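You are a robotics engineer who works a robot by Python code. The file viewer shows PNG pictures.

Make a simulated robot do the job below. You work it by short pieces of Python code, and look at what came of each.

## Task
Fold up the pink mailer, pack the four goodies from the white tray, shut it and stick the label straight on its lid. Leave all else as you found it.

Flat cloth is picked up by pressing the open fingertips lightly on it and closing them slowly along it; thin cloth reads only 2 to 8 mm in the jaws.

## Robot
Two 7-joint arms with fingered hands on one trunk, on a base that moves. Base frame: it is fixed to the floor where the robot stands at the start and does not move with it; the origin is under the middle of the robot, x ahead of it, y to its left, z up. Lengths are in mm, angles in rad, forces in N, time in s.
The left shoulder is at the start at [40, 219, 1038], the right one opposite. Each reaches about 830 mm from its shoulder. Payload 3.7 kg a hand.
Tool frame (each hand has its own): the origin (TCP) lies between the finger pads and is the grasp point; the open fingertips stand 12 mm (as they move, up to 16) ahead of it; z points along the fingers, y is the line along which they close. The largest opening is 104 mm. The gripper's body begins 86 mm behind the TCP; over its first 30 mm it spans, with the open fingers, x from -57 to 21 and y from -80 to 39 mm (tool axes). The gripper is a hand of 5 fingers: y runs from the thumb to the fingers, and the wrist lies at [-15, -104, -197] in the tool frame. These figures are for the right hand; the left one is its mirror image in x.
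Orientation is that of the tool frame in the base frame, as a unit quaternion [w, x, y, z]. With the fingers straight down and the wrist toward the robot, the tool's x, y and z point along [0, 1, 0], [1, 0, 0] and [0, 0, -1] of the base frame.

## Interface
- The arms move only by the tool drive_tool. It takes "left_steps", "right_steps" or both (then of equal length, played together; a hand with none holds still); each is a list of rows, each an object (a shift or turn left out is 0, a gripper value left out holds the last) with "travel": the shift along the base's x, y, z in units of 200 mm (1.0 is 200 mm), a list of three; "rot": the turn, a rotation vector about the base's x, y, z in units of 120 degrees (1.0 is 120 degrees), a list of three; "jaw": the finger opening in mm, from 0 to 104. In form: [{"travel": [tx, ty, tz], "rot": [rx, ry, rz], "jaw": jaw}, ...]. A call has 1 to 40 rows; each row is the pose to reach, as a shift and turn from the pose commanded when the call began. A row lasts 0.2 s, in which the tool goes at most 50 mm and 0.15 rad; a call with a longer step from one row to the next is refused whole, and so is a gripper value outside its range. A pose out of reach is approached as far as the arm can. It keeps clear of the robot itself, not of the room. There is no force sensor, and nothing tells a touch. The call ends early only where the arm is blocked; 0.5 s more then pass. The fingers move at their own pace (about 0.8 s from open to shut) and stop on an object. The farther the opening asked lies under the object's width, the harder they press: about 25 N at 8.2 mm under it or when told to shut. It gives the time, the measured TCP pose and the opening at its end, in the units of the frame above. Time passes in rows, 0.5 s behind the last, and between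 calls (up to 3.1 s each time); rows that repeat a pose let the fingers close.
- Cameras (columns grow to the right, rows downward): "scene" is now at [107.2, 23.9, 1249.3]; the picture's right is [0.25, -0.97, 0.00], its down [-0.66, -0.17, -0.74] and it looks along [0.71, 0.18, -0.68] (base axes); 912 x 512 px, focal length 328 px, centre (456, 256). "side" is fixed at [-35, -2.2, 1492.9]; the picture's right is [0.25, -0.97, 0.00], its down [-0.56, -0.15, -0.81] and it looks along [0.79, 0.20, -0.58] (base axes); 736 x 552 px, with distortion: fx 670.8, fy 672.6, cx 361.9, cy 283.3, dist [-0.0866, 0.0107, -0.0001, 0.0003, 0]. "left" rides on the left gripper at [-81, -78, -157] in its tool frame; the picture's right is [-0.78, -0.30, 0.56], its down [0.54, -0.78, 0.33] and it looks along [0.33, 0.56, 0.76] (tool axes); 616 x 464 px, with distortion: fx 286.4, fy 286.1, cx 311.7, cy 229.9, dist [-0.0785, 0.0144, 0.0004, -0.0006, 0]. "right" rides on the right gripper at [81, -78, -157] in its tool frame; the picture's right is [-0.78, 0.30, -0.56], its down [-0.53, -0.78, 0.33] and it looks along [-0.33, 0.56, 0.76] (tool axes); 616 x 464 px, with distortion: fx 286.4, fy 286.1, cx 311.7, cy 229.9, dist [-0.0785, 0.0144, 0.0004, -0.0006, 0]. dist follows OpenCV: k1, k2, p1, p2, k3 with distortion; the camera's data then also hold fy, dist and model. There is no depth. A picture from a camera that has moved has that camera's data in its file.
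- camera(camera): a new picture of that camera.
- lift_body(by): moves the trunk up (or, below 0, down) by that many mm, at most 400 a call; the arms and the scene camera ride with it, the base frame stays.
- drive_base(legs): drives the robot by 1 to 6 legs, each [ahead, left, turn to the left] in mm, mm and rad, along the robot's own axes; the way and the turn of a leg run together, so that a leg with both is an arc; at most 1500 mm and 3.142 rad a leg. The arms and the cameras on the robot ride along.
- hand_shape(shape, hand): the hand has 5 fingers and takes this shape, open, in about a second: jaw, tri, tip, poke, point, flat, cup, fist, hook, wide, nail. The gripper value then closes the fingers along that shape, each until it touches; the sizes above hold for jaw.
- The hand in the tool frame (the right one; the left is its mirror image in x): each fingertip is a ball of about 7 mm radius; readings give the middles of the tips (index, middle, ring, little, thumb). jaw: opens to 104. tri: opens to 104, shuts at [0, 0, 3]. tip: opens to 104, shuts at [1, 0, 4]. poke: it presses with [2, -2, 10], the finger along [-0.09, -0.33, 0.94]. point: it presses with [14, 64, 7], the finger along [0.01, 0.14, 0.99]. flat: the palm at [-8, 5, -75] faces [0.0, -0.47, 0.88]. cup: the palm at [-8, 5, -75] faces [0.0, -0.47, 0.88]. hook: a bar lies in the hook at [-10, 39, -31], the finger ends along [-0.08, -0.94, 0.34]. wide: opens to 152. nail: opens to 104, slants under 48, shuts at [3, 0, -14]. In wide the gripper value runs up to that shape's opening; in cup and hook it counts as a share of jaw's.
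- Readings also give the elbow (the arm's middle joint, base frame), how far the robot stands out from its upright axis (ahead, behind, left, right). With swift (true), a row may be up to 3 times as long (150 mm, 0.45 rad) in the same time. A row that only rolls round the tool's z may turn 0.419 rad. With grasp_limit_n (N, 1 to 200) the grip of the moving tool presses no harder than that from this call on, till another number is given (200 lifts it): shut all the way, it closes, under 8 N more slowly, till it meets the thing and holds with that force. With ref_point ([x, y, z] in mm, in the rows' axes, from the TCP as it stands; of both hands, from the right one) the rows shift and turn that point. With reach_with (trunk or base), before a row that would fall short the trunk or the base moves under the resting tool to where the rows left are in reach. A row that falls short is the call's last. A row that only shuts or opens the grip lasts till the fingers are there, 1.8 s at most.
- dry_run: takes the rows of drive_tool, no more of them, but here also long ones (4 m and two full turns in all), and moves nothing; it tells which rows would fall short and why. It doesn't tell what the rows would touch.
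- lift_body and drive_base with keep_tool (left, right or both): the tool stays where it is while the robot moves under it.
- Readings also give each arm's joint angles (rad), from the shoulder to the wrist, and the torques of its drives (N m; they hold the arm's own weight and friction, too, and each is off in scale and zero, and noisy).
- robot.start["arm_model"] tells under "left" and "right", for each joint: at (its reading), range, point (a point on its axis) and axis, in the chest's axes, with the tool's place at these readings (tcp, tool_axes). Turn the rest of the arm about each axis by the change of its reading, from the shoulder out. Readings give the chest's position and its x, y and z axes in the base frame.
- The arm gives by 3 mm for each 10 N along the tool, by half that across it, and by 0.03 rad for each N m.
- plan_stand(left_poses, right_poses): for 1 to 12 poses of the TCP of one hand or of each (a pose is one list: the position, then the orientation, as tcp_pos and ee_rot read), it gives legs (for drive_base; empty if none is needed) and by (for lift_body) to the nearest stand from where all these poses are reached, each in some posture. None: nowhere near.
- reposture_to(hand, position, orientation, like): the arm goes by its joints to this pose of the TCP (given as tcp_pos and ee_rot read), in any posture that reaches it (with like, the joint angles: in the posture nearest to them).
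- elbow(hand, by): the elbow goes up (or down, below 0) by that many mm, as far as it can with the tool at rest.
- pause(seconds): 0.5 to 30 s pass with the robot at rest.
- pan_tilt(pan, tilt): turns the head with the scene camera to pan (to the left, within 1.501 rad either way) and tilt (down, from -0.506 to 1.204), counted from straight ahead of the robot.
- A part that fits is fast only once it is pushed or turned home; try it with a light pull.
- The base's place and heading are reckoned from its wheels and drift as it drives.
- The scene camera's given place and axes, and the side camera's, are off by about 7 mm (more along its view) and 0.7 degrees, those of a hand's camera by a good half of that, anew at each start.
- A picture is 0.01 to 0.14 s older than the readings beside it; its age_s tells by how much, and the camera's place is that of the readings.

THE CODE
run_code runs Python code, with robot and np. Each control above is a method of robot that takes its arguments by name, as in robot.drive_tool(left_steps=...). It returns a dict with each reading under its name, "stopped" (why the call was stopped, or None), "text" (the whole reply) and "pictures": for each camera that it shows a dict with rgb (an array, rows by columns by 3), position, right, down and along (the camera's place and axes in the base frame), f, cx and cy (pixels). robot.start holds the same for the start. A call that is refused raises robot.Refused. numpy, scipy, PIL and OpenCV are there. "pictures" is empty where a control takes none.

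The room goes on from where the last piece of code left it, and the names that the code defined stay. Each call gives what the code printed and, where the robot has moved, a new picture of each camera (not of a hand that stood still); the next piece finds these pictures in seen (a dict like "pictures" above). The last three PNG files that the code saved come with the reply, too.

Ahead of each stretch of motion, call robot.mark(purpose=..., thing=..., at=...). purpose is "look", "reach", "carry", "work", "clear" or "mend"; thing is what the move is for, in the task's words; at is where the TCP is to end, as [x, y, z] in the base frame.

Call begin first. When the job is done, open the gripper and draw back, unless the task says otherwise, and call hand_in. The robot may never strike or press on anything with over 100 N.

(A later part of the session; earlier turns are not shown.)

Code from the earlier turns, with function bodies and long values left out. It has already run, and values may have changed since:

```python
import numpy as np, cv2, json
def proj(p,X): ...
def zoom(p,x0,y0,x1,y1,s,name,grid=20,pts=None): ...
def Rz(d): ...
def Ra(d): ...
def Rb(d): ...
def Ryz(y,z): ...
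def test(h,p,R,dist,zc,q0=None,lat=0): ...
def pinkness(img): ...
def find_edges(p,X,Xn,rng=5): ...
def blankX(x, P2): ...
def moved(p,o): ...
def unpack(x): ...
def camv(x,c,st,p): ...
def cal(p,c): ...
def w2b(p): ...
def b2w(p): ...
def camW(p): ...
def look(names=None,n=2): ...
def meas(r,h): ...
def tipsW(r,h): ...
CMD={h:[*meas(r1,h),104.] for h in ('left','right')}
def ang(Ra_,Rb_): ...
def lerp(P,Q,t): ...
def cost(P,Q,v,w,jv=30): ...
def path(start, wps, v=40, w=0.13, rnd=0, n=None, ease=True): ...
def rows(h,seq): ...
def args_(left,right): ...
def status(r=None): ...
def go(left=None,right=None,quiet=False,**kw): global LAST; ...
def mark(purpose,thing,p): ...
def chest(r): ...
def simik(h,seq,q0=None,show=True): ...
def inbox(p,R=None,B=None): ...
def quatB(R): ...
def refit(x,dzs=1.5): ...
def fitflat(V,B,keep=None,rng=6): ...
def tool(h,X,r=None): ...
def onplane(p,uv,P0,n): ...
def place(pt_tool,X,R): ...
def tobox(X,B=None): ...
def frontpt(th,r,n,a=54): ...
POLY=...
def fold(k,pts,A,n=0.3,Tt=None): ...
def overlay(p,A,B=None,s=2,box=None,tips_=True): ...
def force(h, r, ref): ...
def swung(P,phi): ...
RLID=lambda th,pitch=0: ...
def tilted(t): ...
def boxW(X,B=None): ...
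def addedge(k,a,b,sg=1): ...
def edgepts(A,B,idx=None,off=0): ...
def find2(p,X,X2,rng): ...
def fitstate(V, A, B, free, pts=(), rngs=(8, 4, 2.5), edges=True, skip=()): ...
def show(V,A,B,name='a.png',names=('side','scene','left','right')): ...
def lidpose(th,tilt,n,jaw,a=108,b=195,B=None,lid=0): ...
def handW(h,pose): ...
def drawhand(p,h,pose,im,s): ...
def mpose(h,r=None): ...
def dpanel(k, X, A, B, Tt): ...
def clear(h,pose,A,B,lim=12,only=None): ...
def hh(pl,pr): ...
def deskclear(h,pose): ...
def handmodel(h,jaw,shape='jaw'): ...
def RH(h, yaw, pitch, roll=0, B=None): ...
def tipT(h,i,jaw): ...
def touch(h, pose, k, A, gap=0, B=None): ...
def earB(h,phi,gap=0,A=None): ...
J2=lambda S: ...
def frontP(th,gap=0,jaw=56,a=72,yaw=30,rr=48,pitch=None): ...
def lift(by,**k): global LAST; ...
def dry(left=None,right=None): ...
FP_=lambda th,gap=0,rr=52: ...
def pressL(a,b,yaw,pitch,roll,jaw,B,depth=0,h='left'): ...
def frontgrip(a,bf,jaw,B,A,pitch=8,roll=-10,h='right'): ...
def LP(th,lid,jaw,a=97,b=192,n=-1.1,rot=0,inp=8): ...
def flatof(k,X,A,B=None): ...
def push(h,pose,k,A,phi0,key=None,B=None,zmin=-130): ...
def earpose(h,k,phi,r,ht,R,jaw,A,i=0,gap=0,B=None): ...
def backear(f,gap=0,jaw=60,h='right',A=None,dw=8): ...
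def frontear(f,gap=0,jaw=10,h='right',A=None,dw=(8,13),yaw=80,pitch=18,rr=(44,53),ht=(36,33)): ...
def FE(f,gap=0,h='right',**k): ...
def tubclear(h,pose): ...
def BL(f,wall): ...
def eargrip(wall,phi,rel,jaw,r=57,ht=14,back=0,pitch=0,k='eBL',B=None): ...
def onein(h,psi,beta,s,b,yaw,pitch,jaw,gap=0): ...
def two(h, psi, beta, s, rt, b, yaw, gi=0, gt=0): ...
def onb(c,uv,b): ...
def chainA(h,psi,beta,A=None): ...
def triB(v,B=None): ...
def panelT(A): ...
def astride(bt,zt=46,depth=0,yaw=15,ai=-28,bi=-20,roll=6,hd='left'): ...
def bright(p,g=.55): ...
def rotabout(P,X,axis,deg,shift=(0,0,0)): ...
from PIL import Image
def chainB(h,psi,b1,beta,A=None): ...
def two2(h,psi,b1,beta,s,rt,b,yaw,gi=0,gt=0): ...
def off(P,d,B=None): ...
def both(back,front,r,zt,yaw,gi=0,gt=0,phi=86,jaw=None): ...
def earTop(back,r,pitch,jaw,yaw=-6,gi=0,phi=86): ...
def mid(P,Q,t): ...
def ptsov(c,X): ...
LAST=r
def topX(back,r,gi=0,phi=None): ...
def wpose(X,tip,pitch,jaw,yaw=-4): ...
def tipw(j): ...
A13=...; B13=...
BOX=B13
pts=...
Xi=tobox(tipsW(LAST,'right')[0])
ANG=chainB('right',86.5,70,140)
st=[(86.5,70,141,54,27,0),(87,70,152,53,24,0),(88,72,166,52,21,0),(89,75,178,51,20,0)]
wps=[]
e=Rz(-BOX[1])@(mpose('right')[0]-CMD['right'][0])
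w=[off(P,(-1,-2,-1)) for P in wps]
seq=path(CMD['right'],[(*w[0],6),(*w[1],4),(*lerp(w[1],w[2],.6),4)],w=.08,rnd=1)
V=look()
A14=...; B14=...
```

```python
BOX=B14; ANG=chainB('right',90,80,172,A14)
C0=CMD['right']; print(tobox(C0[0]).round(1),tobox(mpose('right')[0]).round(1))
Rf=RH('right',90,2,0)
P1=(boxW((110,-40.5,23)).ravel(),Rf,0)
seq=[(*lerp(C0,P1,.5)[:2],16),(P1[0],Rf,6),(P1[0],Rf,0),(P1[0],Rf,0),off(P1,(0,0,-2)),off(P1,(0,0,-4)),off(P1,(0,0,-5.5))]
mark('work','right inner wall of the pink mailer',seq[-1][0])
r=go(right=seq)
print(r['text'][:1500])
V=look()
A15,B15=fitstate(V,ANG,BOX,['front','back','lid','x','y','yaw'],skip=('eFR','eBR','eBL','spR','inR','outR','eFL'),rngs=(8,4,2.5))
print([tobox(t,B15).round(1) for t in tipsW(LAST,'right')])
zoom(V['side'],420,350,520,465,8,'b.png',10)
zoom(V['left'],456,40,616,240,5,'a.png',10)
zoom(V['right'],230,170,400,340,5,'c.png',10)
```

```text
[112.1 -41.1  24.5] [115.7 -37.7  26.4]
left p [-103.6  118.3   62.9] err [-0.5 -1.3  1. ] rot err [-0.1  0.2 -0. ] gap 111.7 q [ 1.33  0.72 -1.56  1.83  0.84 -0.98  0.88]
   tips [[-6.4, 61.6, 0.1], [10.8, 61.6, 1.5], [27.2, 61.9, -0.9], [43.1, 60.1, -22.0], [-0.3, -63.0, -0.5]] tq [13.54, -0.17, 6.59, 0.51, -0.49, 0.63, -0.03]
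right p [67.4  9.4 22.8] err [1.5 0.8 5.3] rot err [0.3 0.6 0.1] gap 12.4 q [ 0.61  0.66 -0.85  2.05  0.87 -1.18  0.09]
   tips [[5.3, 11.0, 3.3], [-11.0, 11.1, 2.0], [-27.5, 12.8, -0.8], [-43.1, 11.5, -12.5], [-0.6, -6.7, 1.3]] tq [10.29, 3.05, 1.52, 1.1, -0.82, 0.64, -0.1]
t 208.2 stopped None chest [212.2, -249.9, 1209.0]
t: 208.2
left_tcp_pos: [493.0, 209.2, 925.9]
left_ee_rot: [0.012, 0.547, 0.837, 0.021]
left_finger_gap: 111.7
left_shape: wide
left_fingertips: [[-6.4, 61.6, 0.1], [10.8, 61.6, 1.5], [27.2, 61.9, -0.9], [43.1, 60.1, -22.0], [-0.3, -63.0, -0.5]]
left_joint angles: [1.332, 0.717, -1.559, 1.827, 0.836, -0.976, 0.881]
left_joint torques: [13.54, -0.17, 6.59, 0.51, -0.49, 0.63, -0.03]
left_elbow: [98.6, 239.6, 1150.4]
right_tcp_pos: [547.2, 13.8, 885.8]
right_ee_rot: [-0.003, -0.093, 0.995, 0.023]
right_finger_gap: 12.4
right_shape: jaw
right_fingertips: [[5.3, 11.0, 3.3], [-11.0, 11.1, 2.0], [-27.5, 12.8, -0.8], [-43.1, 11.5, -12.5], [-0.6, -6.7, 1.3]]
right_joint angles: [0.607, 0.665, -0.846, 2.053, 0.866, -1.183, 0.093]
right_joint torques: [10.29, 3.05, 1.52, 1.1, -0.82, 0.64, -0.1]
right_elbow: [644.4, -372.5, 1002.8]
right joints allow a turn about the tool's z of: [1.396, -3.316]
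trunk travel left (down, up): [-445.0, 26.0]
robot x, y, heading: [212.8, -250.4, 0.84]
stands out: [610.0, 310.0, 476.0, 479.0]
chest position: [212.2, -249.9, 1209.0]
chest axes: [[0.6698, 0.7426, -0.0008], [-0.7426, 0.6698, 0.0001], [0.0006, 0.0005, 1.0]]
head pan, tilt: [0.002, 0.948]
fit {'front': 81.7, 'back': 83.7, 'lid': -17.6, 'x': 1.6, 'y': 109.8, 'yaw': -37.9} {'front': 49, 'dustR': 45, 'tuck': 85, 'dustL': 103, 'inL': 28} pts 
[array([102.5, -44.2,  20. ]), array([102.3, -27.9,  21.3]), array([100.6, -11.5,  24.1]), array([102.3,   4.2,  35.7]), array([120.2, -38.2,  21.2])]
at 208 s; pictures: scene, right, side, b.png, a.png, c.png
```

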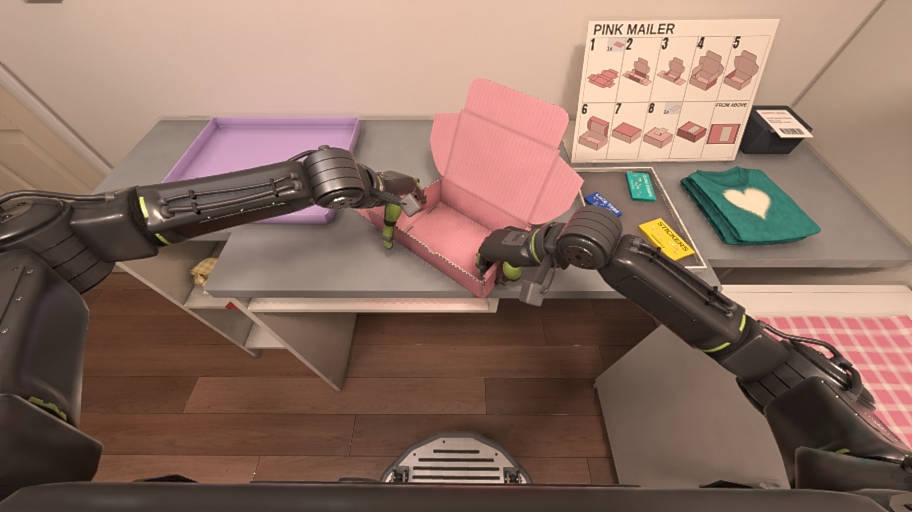

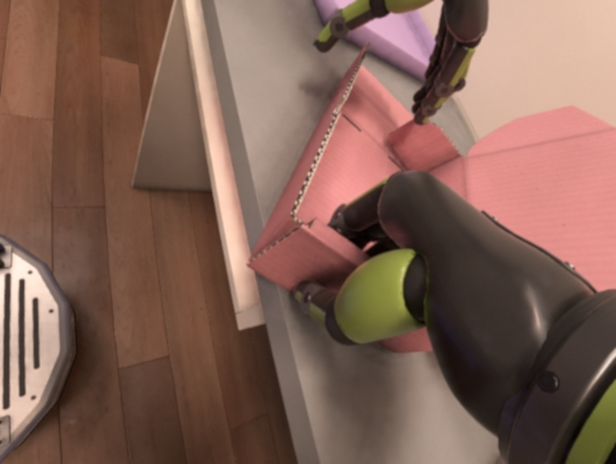

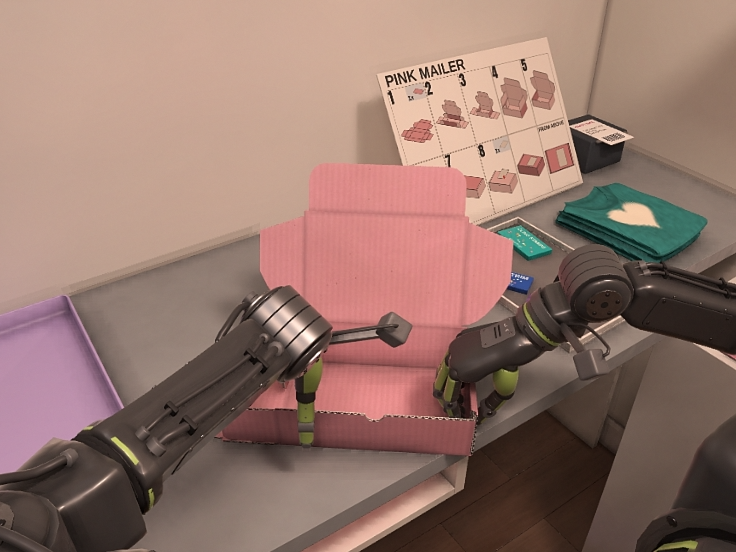

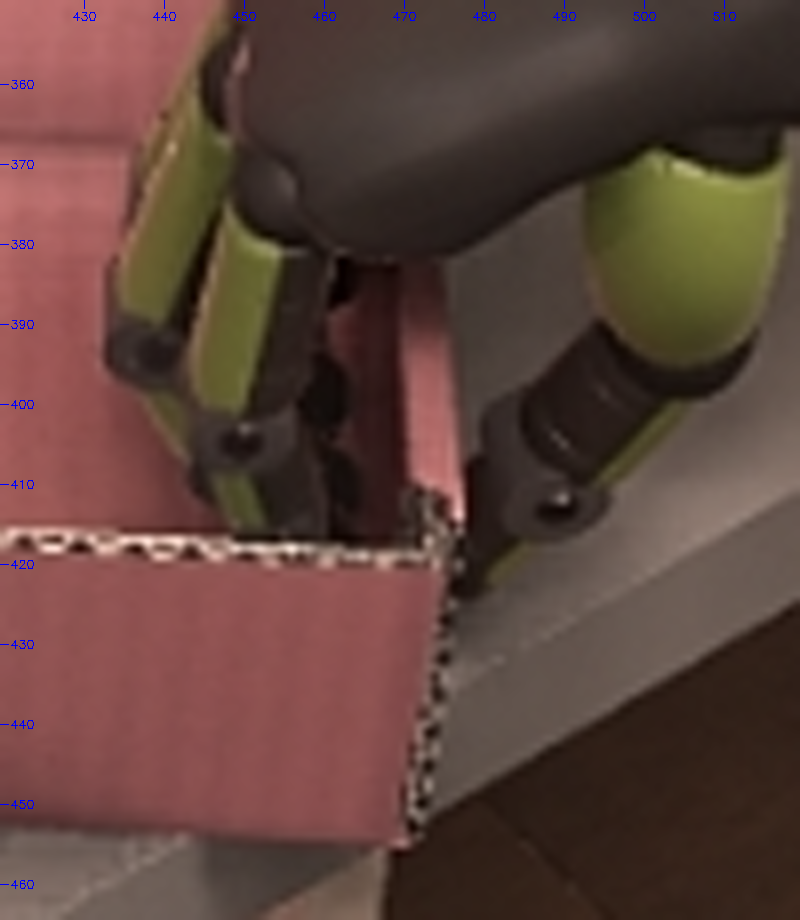

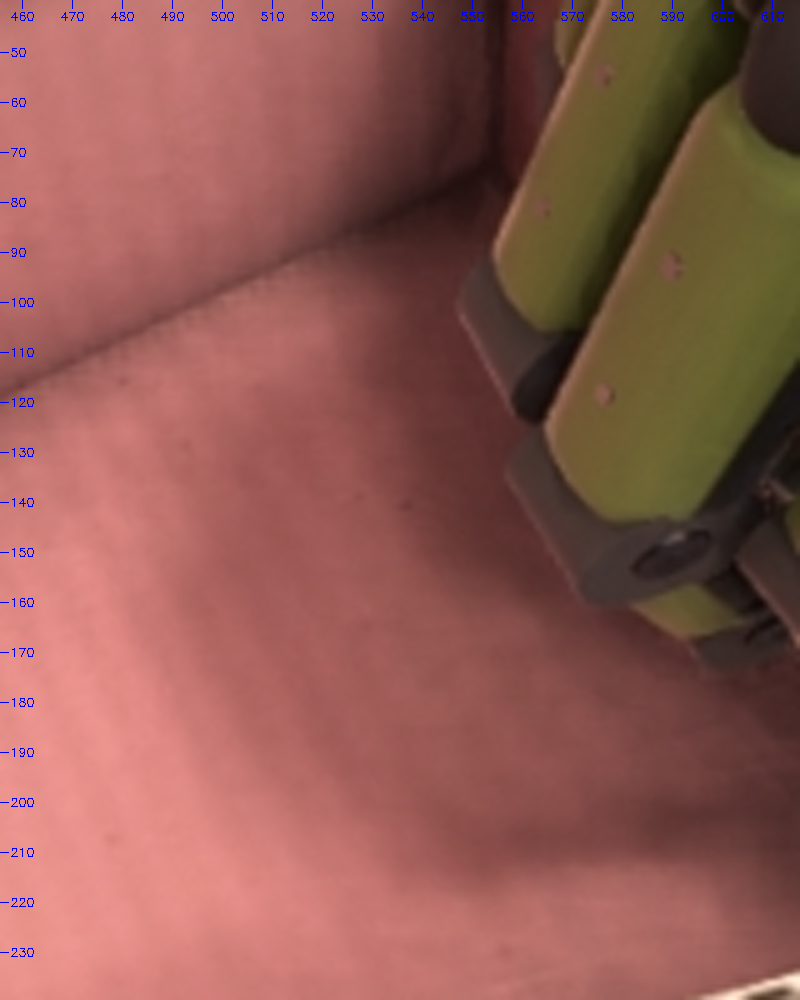

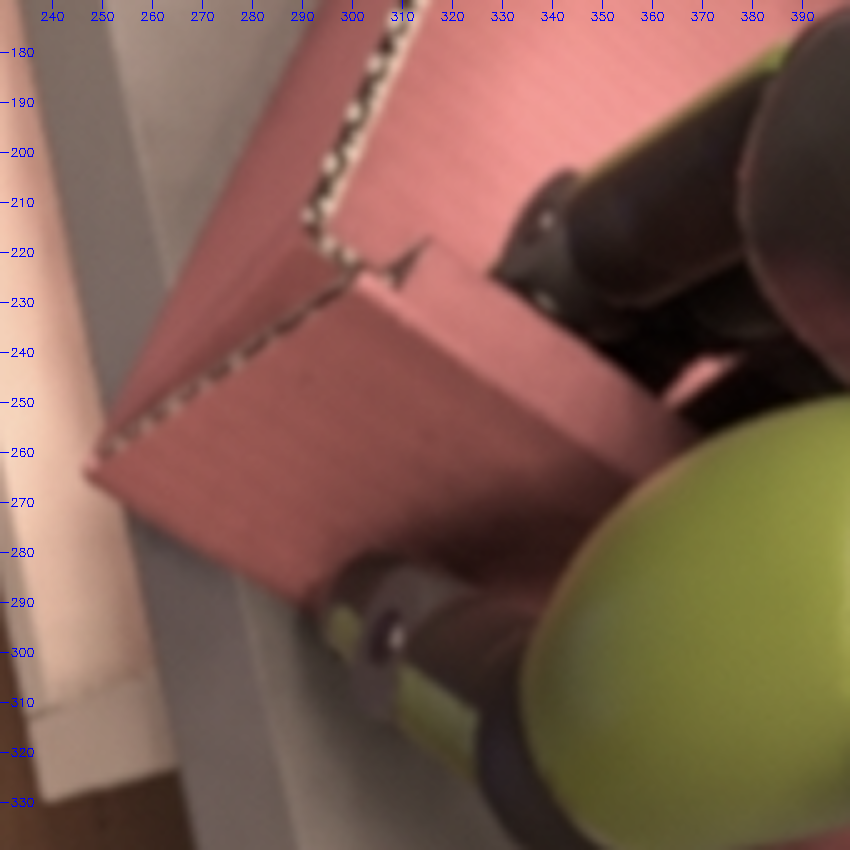

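```python
BOX=B15; ANG=chainB('right',90,78,178,A15)
T_=np.array(tipsW(LAST,'right'))
def ov(c,box,s,name,extra=None):
    pts=list(proj(V[c],T_))
    im=cv2.resize(V[c]['rgb'][box[1]:box[3],box[0]:box[2]],None,fx=s,fy=s,interpolation=cv2.INTER_CUBIC)
    im=np.clip(255*(im/255.)**.6,0,255).astype(np.uint8).copy()
    for (u,v),X in zip(pts,T_):
        rr=7*V[c]['f']/np.dot(X-V[c]['position'],V[c]['along']) if False else np.linalg.norm(proj(V[c],X+7*np.array(V[c]['right']))[0]-[u,v])
        cv2.circle(im,(int((u-box[0]+.5)*s),int((v-box[1]+.5)*s)),int(rr*s),(0,255,0),1)
    for k in ['outR','spR','inR']:
        P=proj(V[c],boxW(fold(k,POLY[k],ANG,n=-1.1))); P=((P-box[:2]+.5)*s).astype(np.int32); cv2.polylines(im,[P],True,(0,0,255),1)
    Image.fromarray(im).save(name)
ov('right',(235,180,385,330),6.5,'a.png'); ov('side',(425,345,515,460),9,'b.png'); ov('scene',(465,220,535,305),11,'c.png')
```

```text
at 208 s; pictures: a.png, b.png, c.png
```

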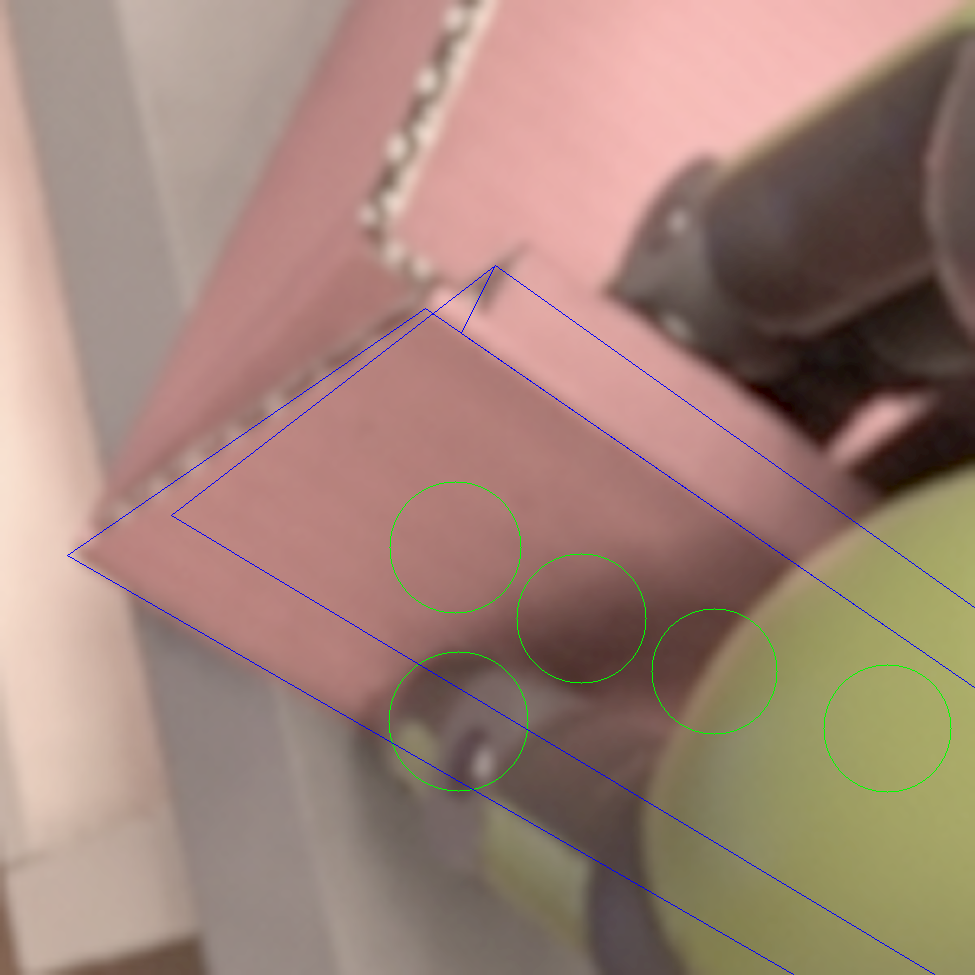

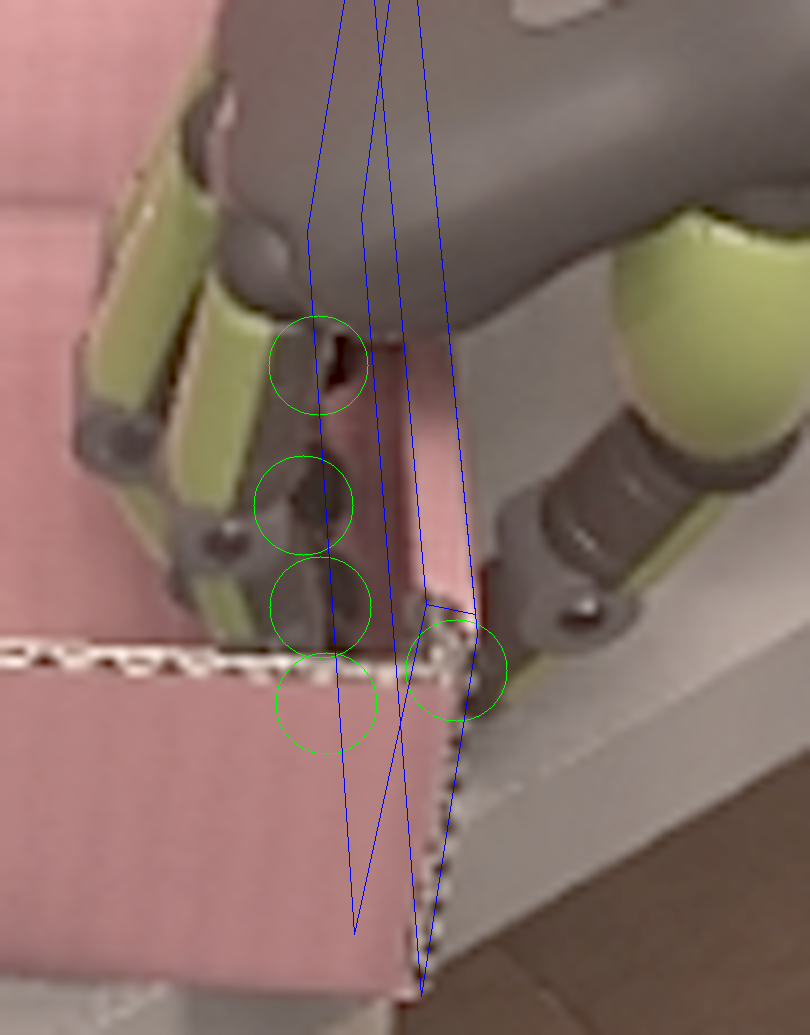

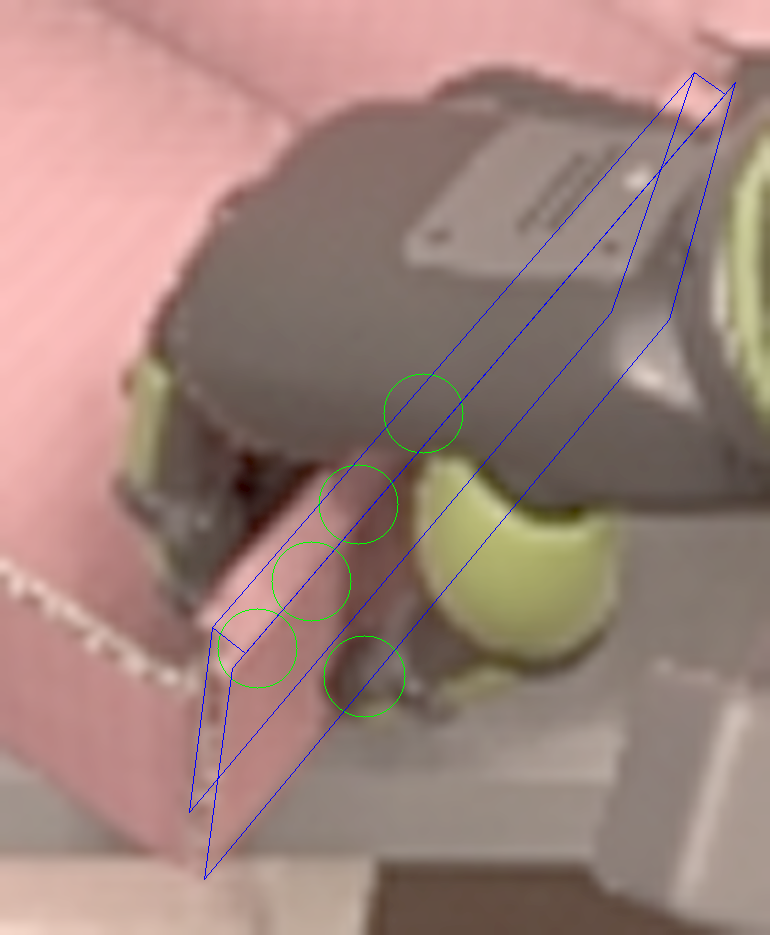

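```python
zoom(V['right'],280,200,330,245,20,'a.png',5)
zoom(V['side'],460,400,490,430,30,'b.png',5)
print(triB([('right',(291.5,212)),('side',(475.3,418.3))]))
print(triB([('right',(301,225.5)),('side',(477.3,414.5))]))
print(triB([('right',(315.5,216.7)),('side',(470.3,410.8))]))
print(triB([('right',(246,264)),('side',(471,455.5))]))
show(V,ANG,BOX,'c.png')
```

```text
(array([112.4, -83.5,  69.6]), array([0.7, 0.2]))
(array([115.1, -76. ,  68.4]), array([0.1, 0. ]))
(array([107.1, -71.8,  70.3]), array([1.2, 0.6]))
(array([114.8, -75.8,  -1.2]), array([0.6, 0.4]))
at 208 s; pictures: a.png, b.png, c.png
```

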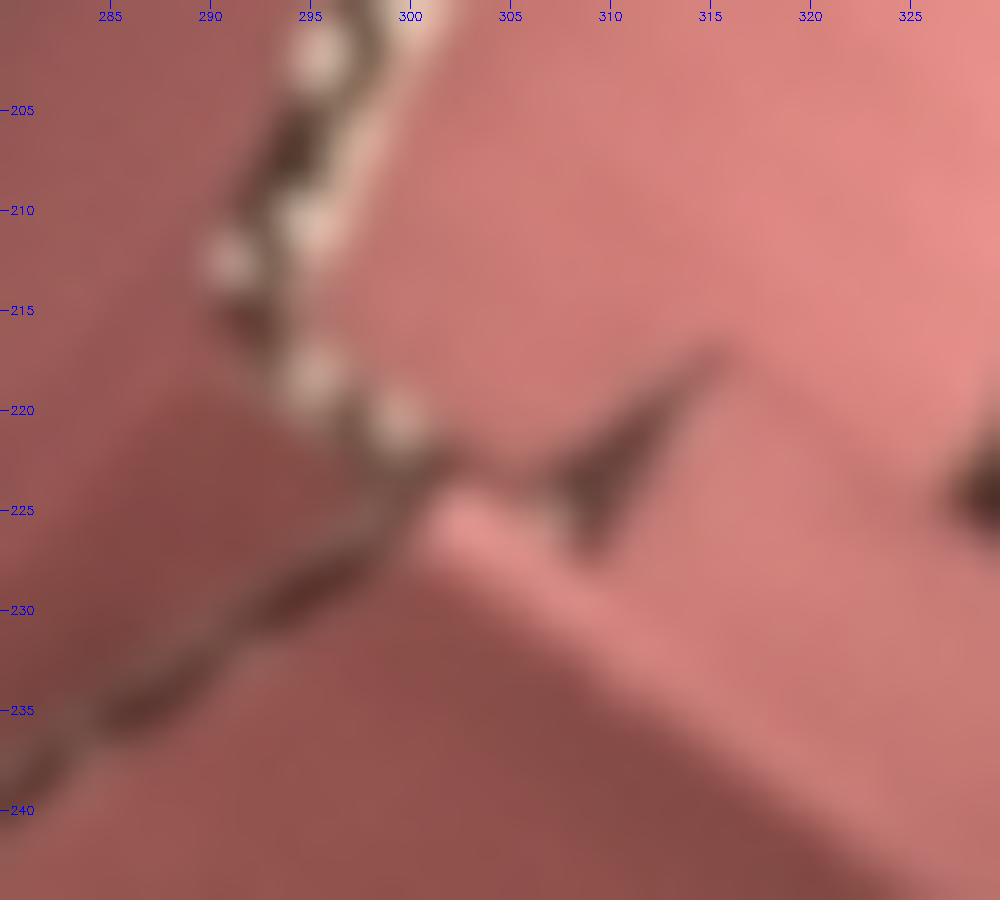

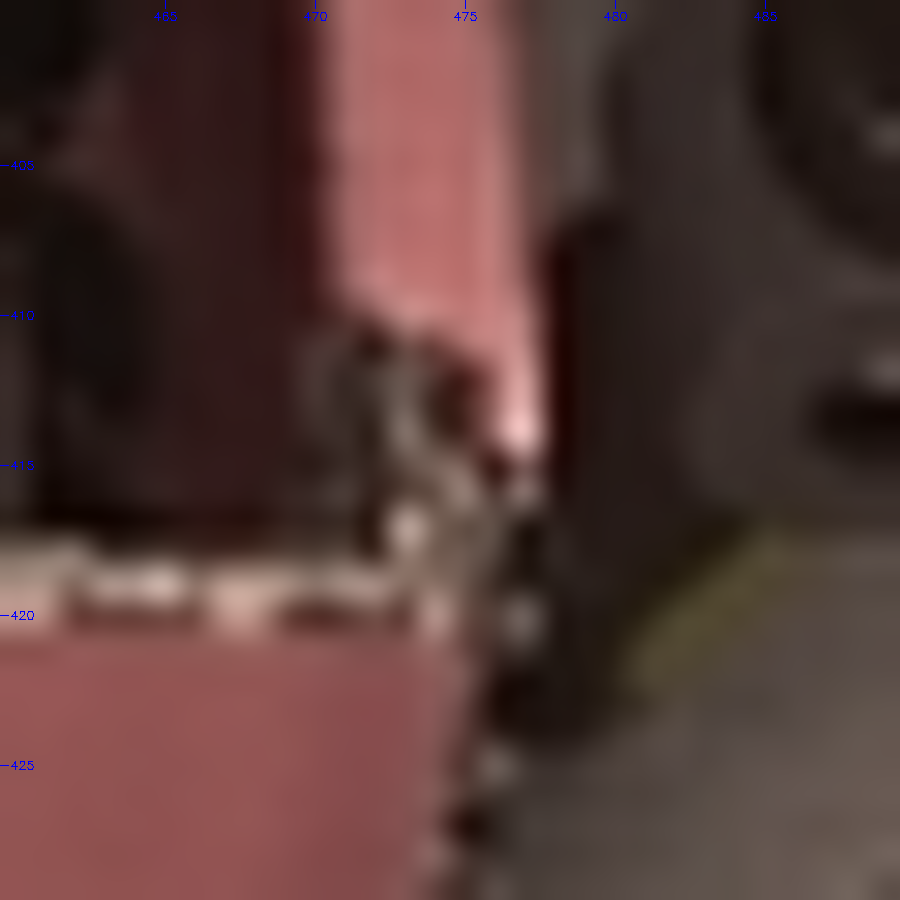

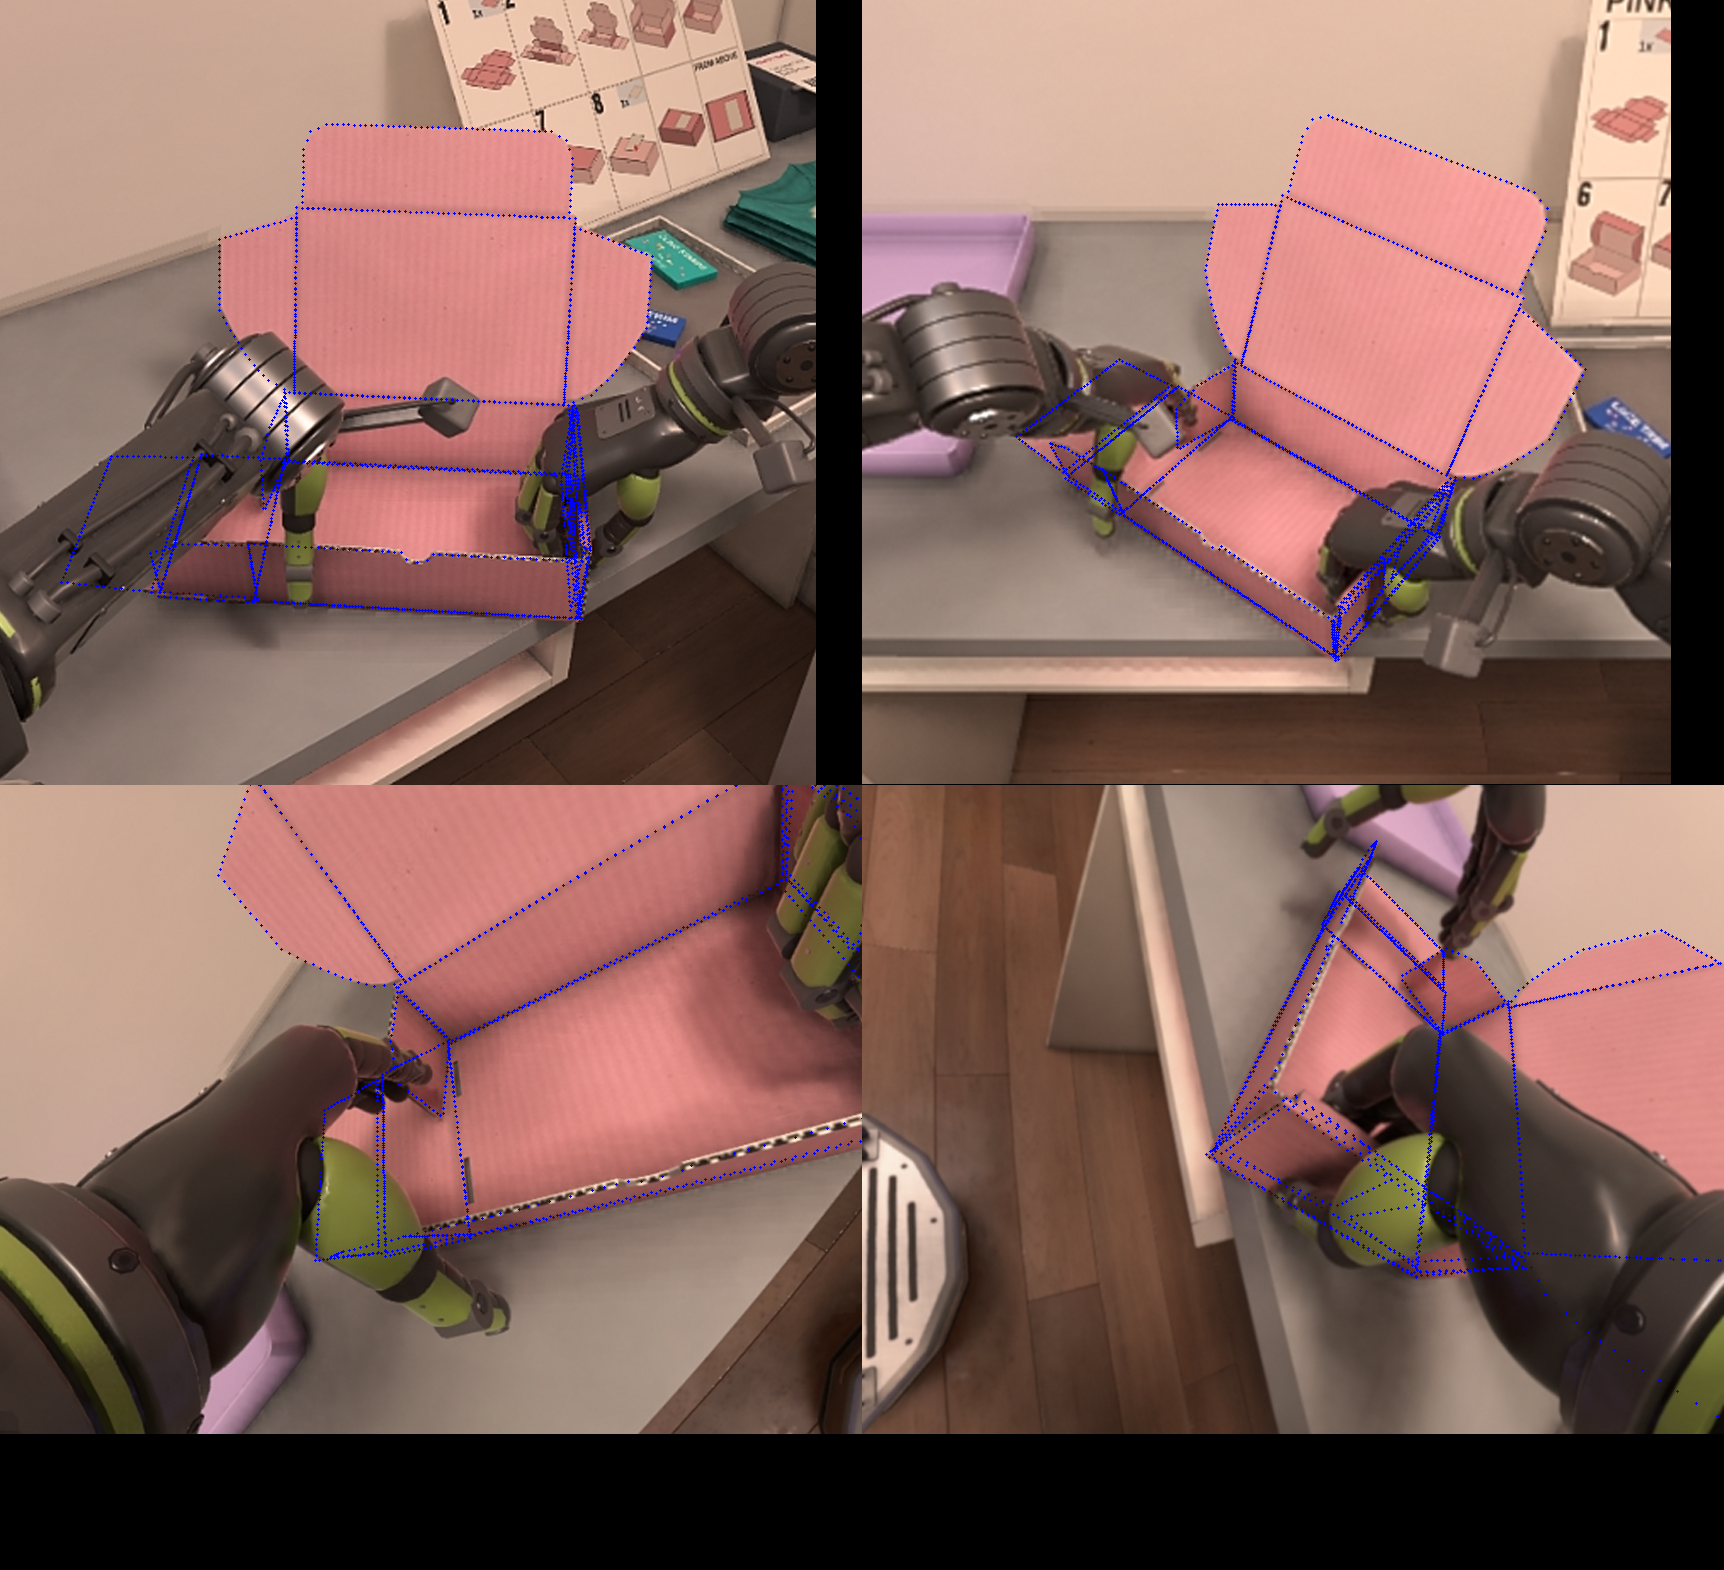

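```python
C0=CMD['right']; bax=Rz(BOX[1])@np.array([0,1.,0]); Xth=boxW((116.7,-38,21)).ravel()
P1=off(C0,(0,0,4)); P2=rotabout(P1,Xth,bax,8)
print(tobox(P2[0]+P2[1]@tipT('right',0,10)).round(1),tobox(P1[0]+P1[1]@tipT('right',0,10)).round(1))
seq=path(C0,[P2],n=3)
mark('work','right inner wall of the pink mailer',seq[-1][0])
r=go(right=seq)
V=look()
print([tobox(t).round(1) for t in tipsW(LAST,'right')])
zoom(V['right'],280,190,340,245,16,'a.png',5)
zoom(V['side'],440,380,500,430,16,'b.png',5)
```

```text
[100.5 -46.5  20.2] [100.8 -46.5  17.9]
left p [-103.6  118.9   63.3] err [-0.5 -0.7  1.4] rot err [-0.1  0.2 -0. ] gap 111.7 q [ 1.33  0.72 -1.56  1.83  0.84 -0.98  0.88]
   tips [[-6.4, 61.6, 0.1], [10.8, 61.6, 1.5], [27.2, 61.9, -0.9], [43.1, 60.1, -22.0], [-0.3, -63.0, -0.5]] tq [13.69, 0.4, 6.59, 1.01, -0.54, 0.49, 0.02]
right p [66.7  9.9 24.2] err [0.6 1.4 2.2] rot err [-0.   0.1  0. ] gap 10.4 q [ 0.51  0.72 -0.8   2.09  0.85 -1.01  0.06]
   tips [[6.0, 12.0, 4.2], [-10.2, 10.4, 3.5], [-26.4, 12.3, -0.7], [-43.1, 11.5, -12.5], [0.9, -6.8, 0.9]] tq [11.11, 3.25, 2.87, 3.29, -0.02, 1.25, 0.0]
t 209.3 stopped None chest [213.6, -248.4, 1209.3]
[array([100.2, -45. ,  22.2]), array([101.7, -28.8,  22.6]), array([100.5, -12.6,  27. ]), array([103.2,   4.2,  38.5]), array([119.2, -39.7,  22.1])]
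at 209 s; pictures: scene, right, side, a.png, b.png
```

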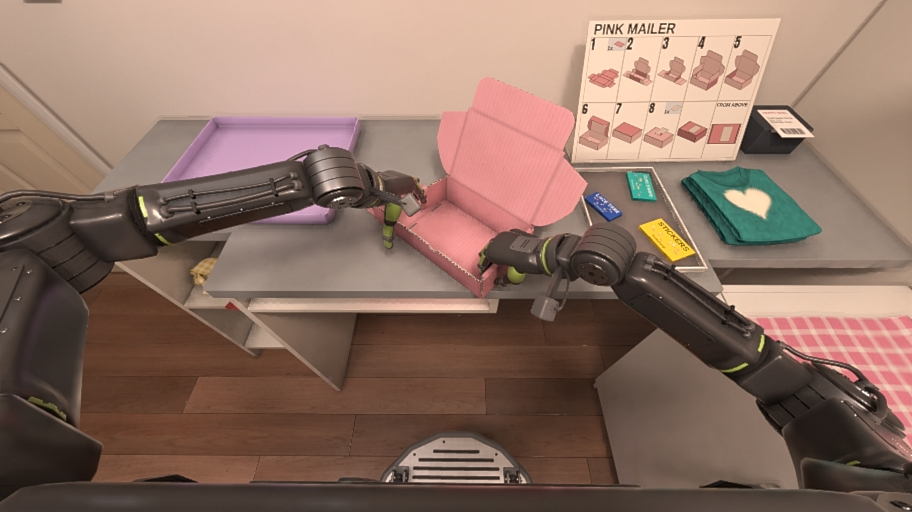

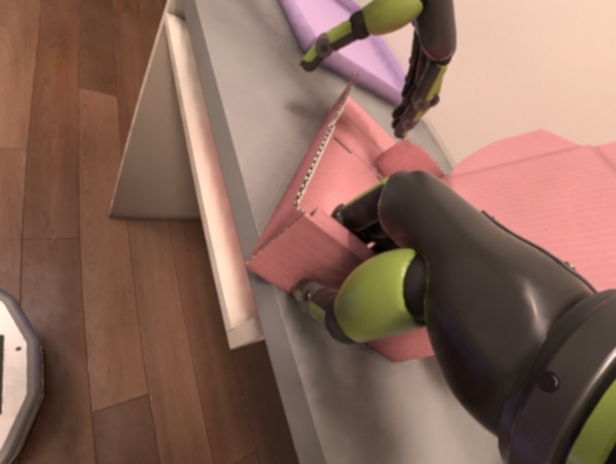

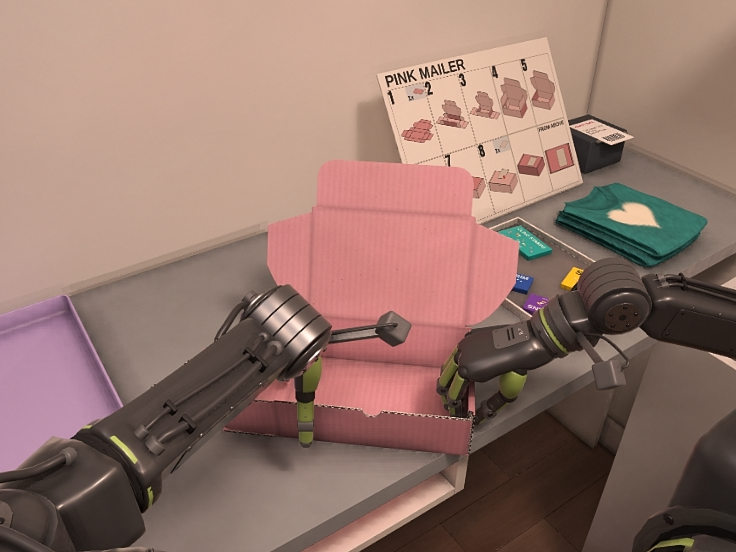

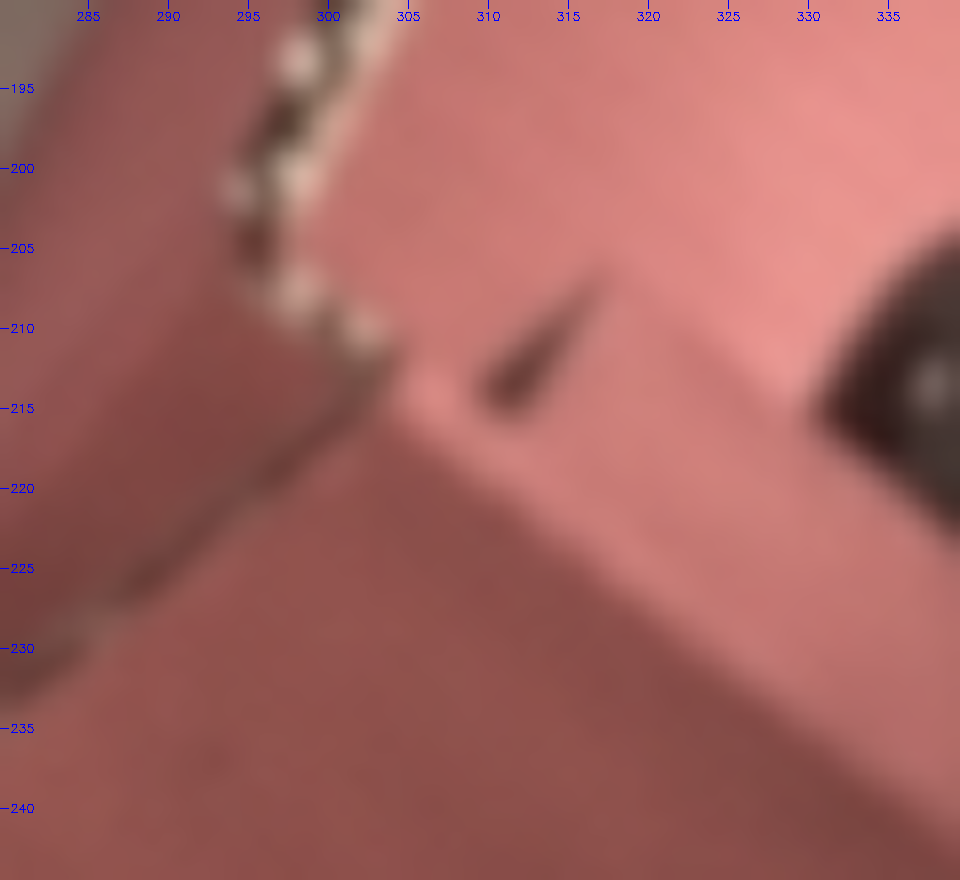

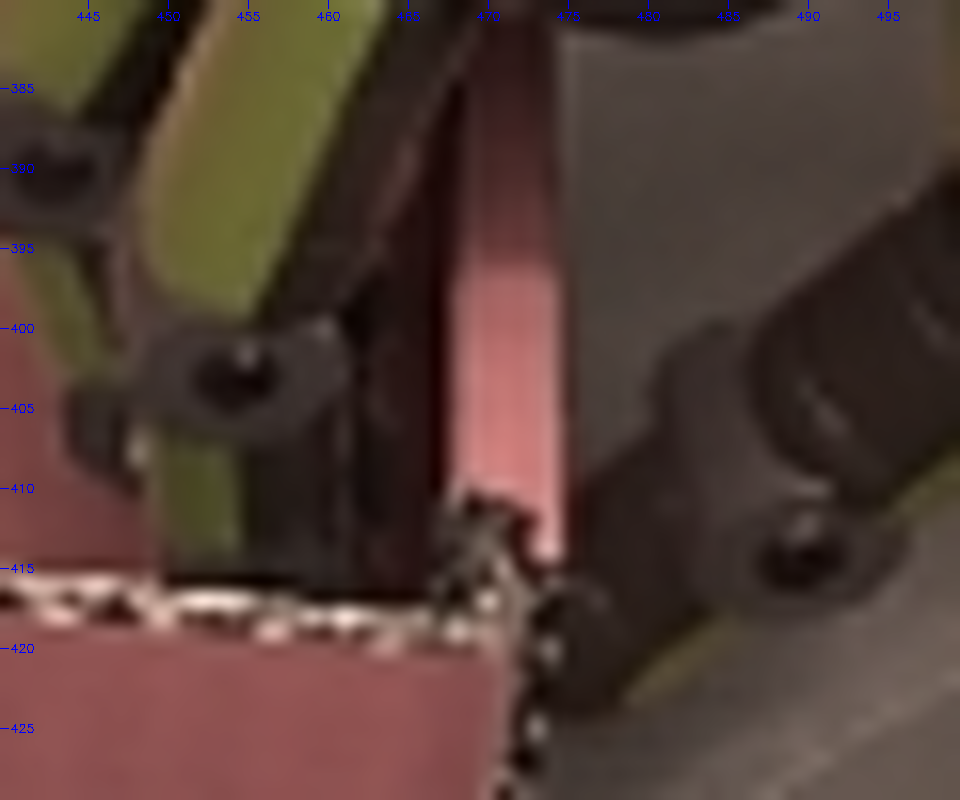

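```python
P3=off(rotabout(P1,Xth,bax,-10),(0,0,-7))
seq=path(CMD['right'],[off(C0,(0,0,1)),P3],n=5)
print([tobox(q[0]).round(1) for q in seq])
mark('work','right inner wall of the pink mailer',seq[-1][0])
r=go(right=seq)
V=look()
A16,B16=fitstate(V,ANG,BOX,['front','back','lid','x','y','yaw'],skip=('eFR','eBR','eBL','spR','inR','outR','eFL'),rngs=(8,4,2.5))
print([tobox(t,B16).round(1) for t in tipsW(LAST,'right')])
zoom(V['right'],270,205,330,260,16,'a.png',5)
zoom(V['side'],440,380,500,430,16,'b.png',5)
```

```text
[array([113. , -40.4,  21. ]), array([112.9, -40.4,  19.1]), array([112.9, -40.4,  17. ]), array([112.9, -40.4,  14.9]), array([112.9, -40.4,  13.8])]
left p [-104.2  118.2   62.4] err [-1.1 -1.4  0.5] rot err [-0.1  0.2 -0. ] gap 111.7 q [ 1.33  0.72 -1.56  1.83  0.84 -0.98  0.88]
   tips [[-6.4, 61.6, 0.1], [10.8, 61.6, 1.5], [27.2, 61.9, -0.9], [43.1, 60.1, -22.0], [-0.3, -63.0, -0.5]] tq [13.77, 0.24, 6.51, 0.77, -0.57, 0.54, 0.01]
right p [65.3 11.6 23.1] err [-0.6  3.   9.3] rot err [0.5 0.7 0.1] gap 10.7 q [ 0.72  0.58 -0.91  1.97  0.89 -1.38  0.13]
   tips [[6.0, 10.1, 3.0], [-12.2, 8.1, 1.0], [-27.1, 10.6, -1.6], [-41.9, 11.2, -13.4], [1.4, -8.0, 1.9]] tq [7.17, 3.72, -0.32, 0.97, -0.53, -0.29, -0.14]
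t 210.8 stopped None chest [211.9, -248.8, 1208.5]
fit {'front': 83.3, 'back': 82.7, 'lid': -15.8, 'x': 6.3, 'y': 114.2, 'yaw': -41.6} {'front': 31, 'dustR': 26, 'tuck': 85, 'dustL': 87, 'inL': 15} pts 
[array([103. , -44.3,  18.9]), array([103.3, -26. ,  21.1]), array([ 99.4, -11.3,  23.3]), array([96.3,  3.3, 34.9]), array([120.4, -38.4,  22.2])]
at 211 s; pictures: scene, right, side, a.png, b.png
```

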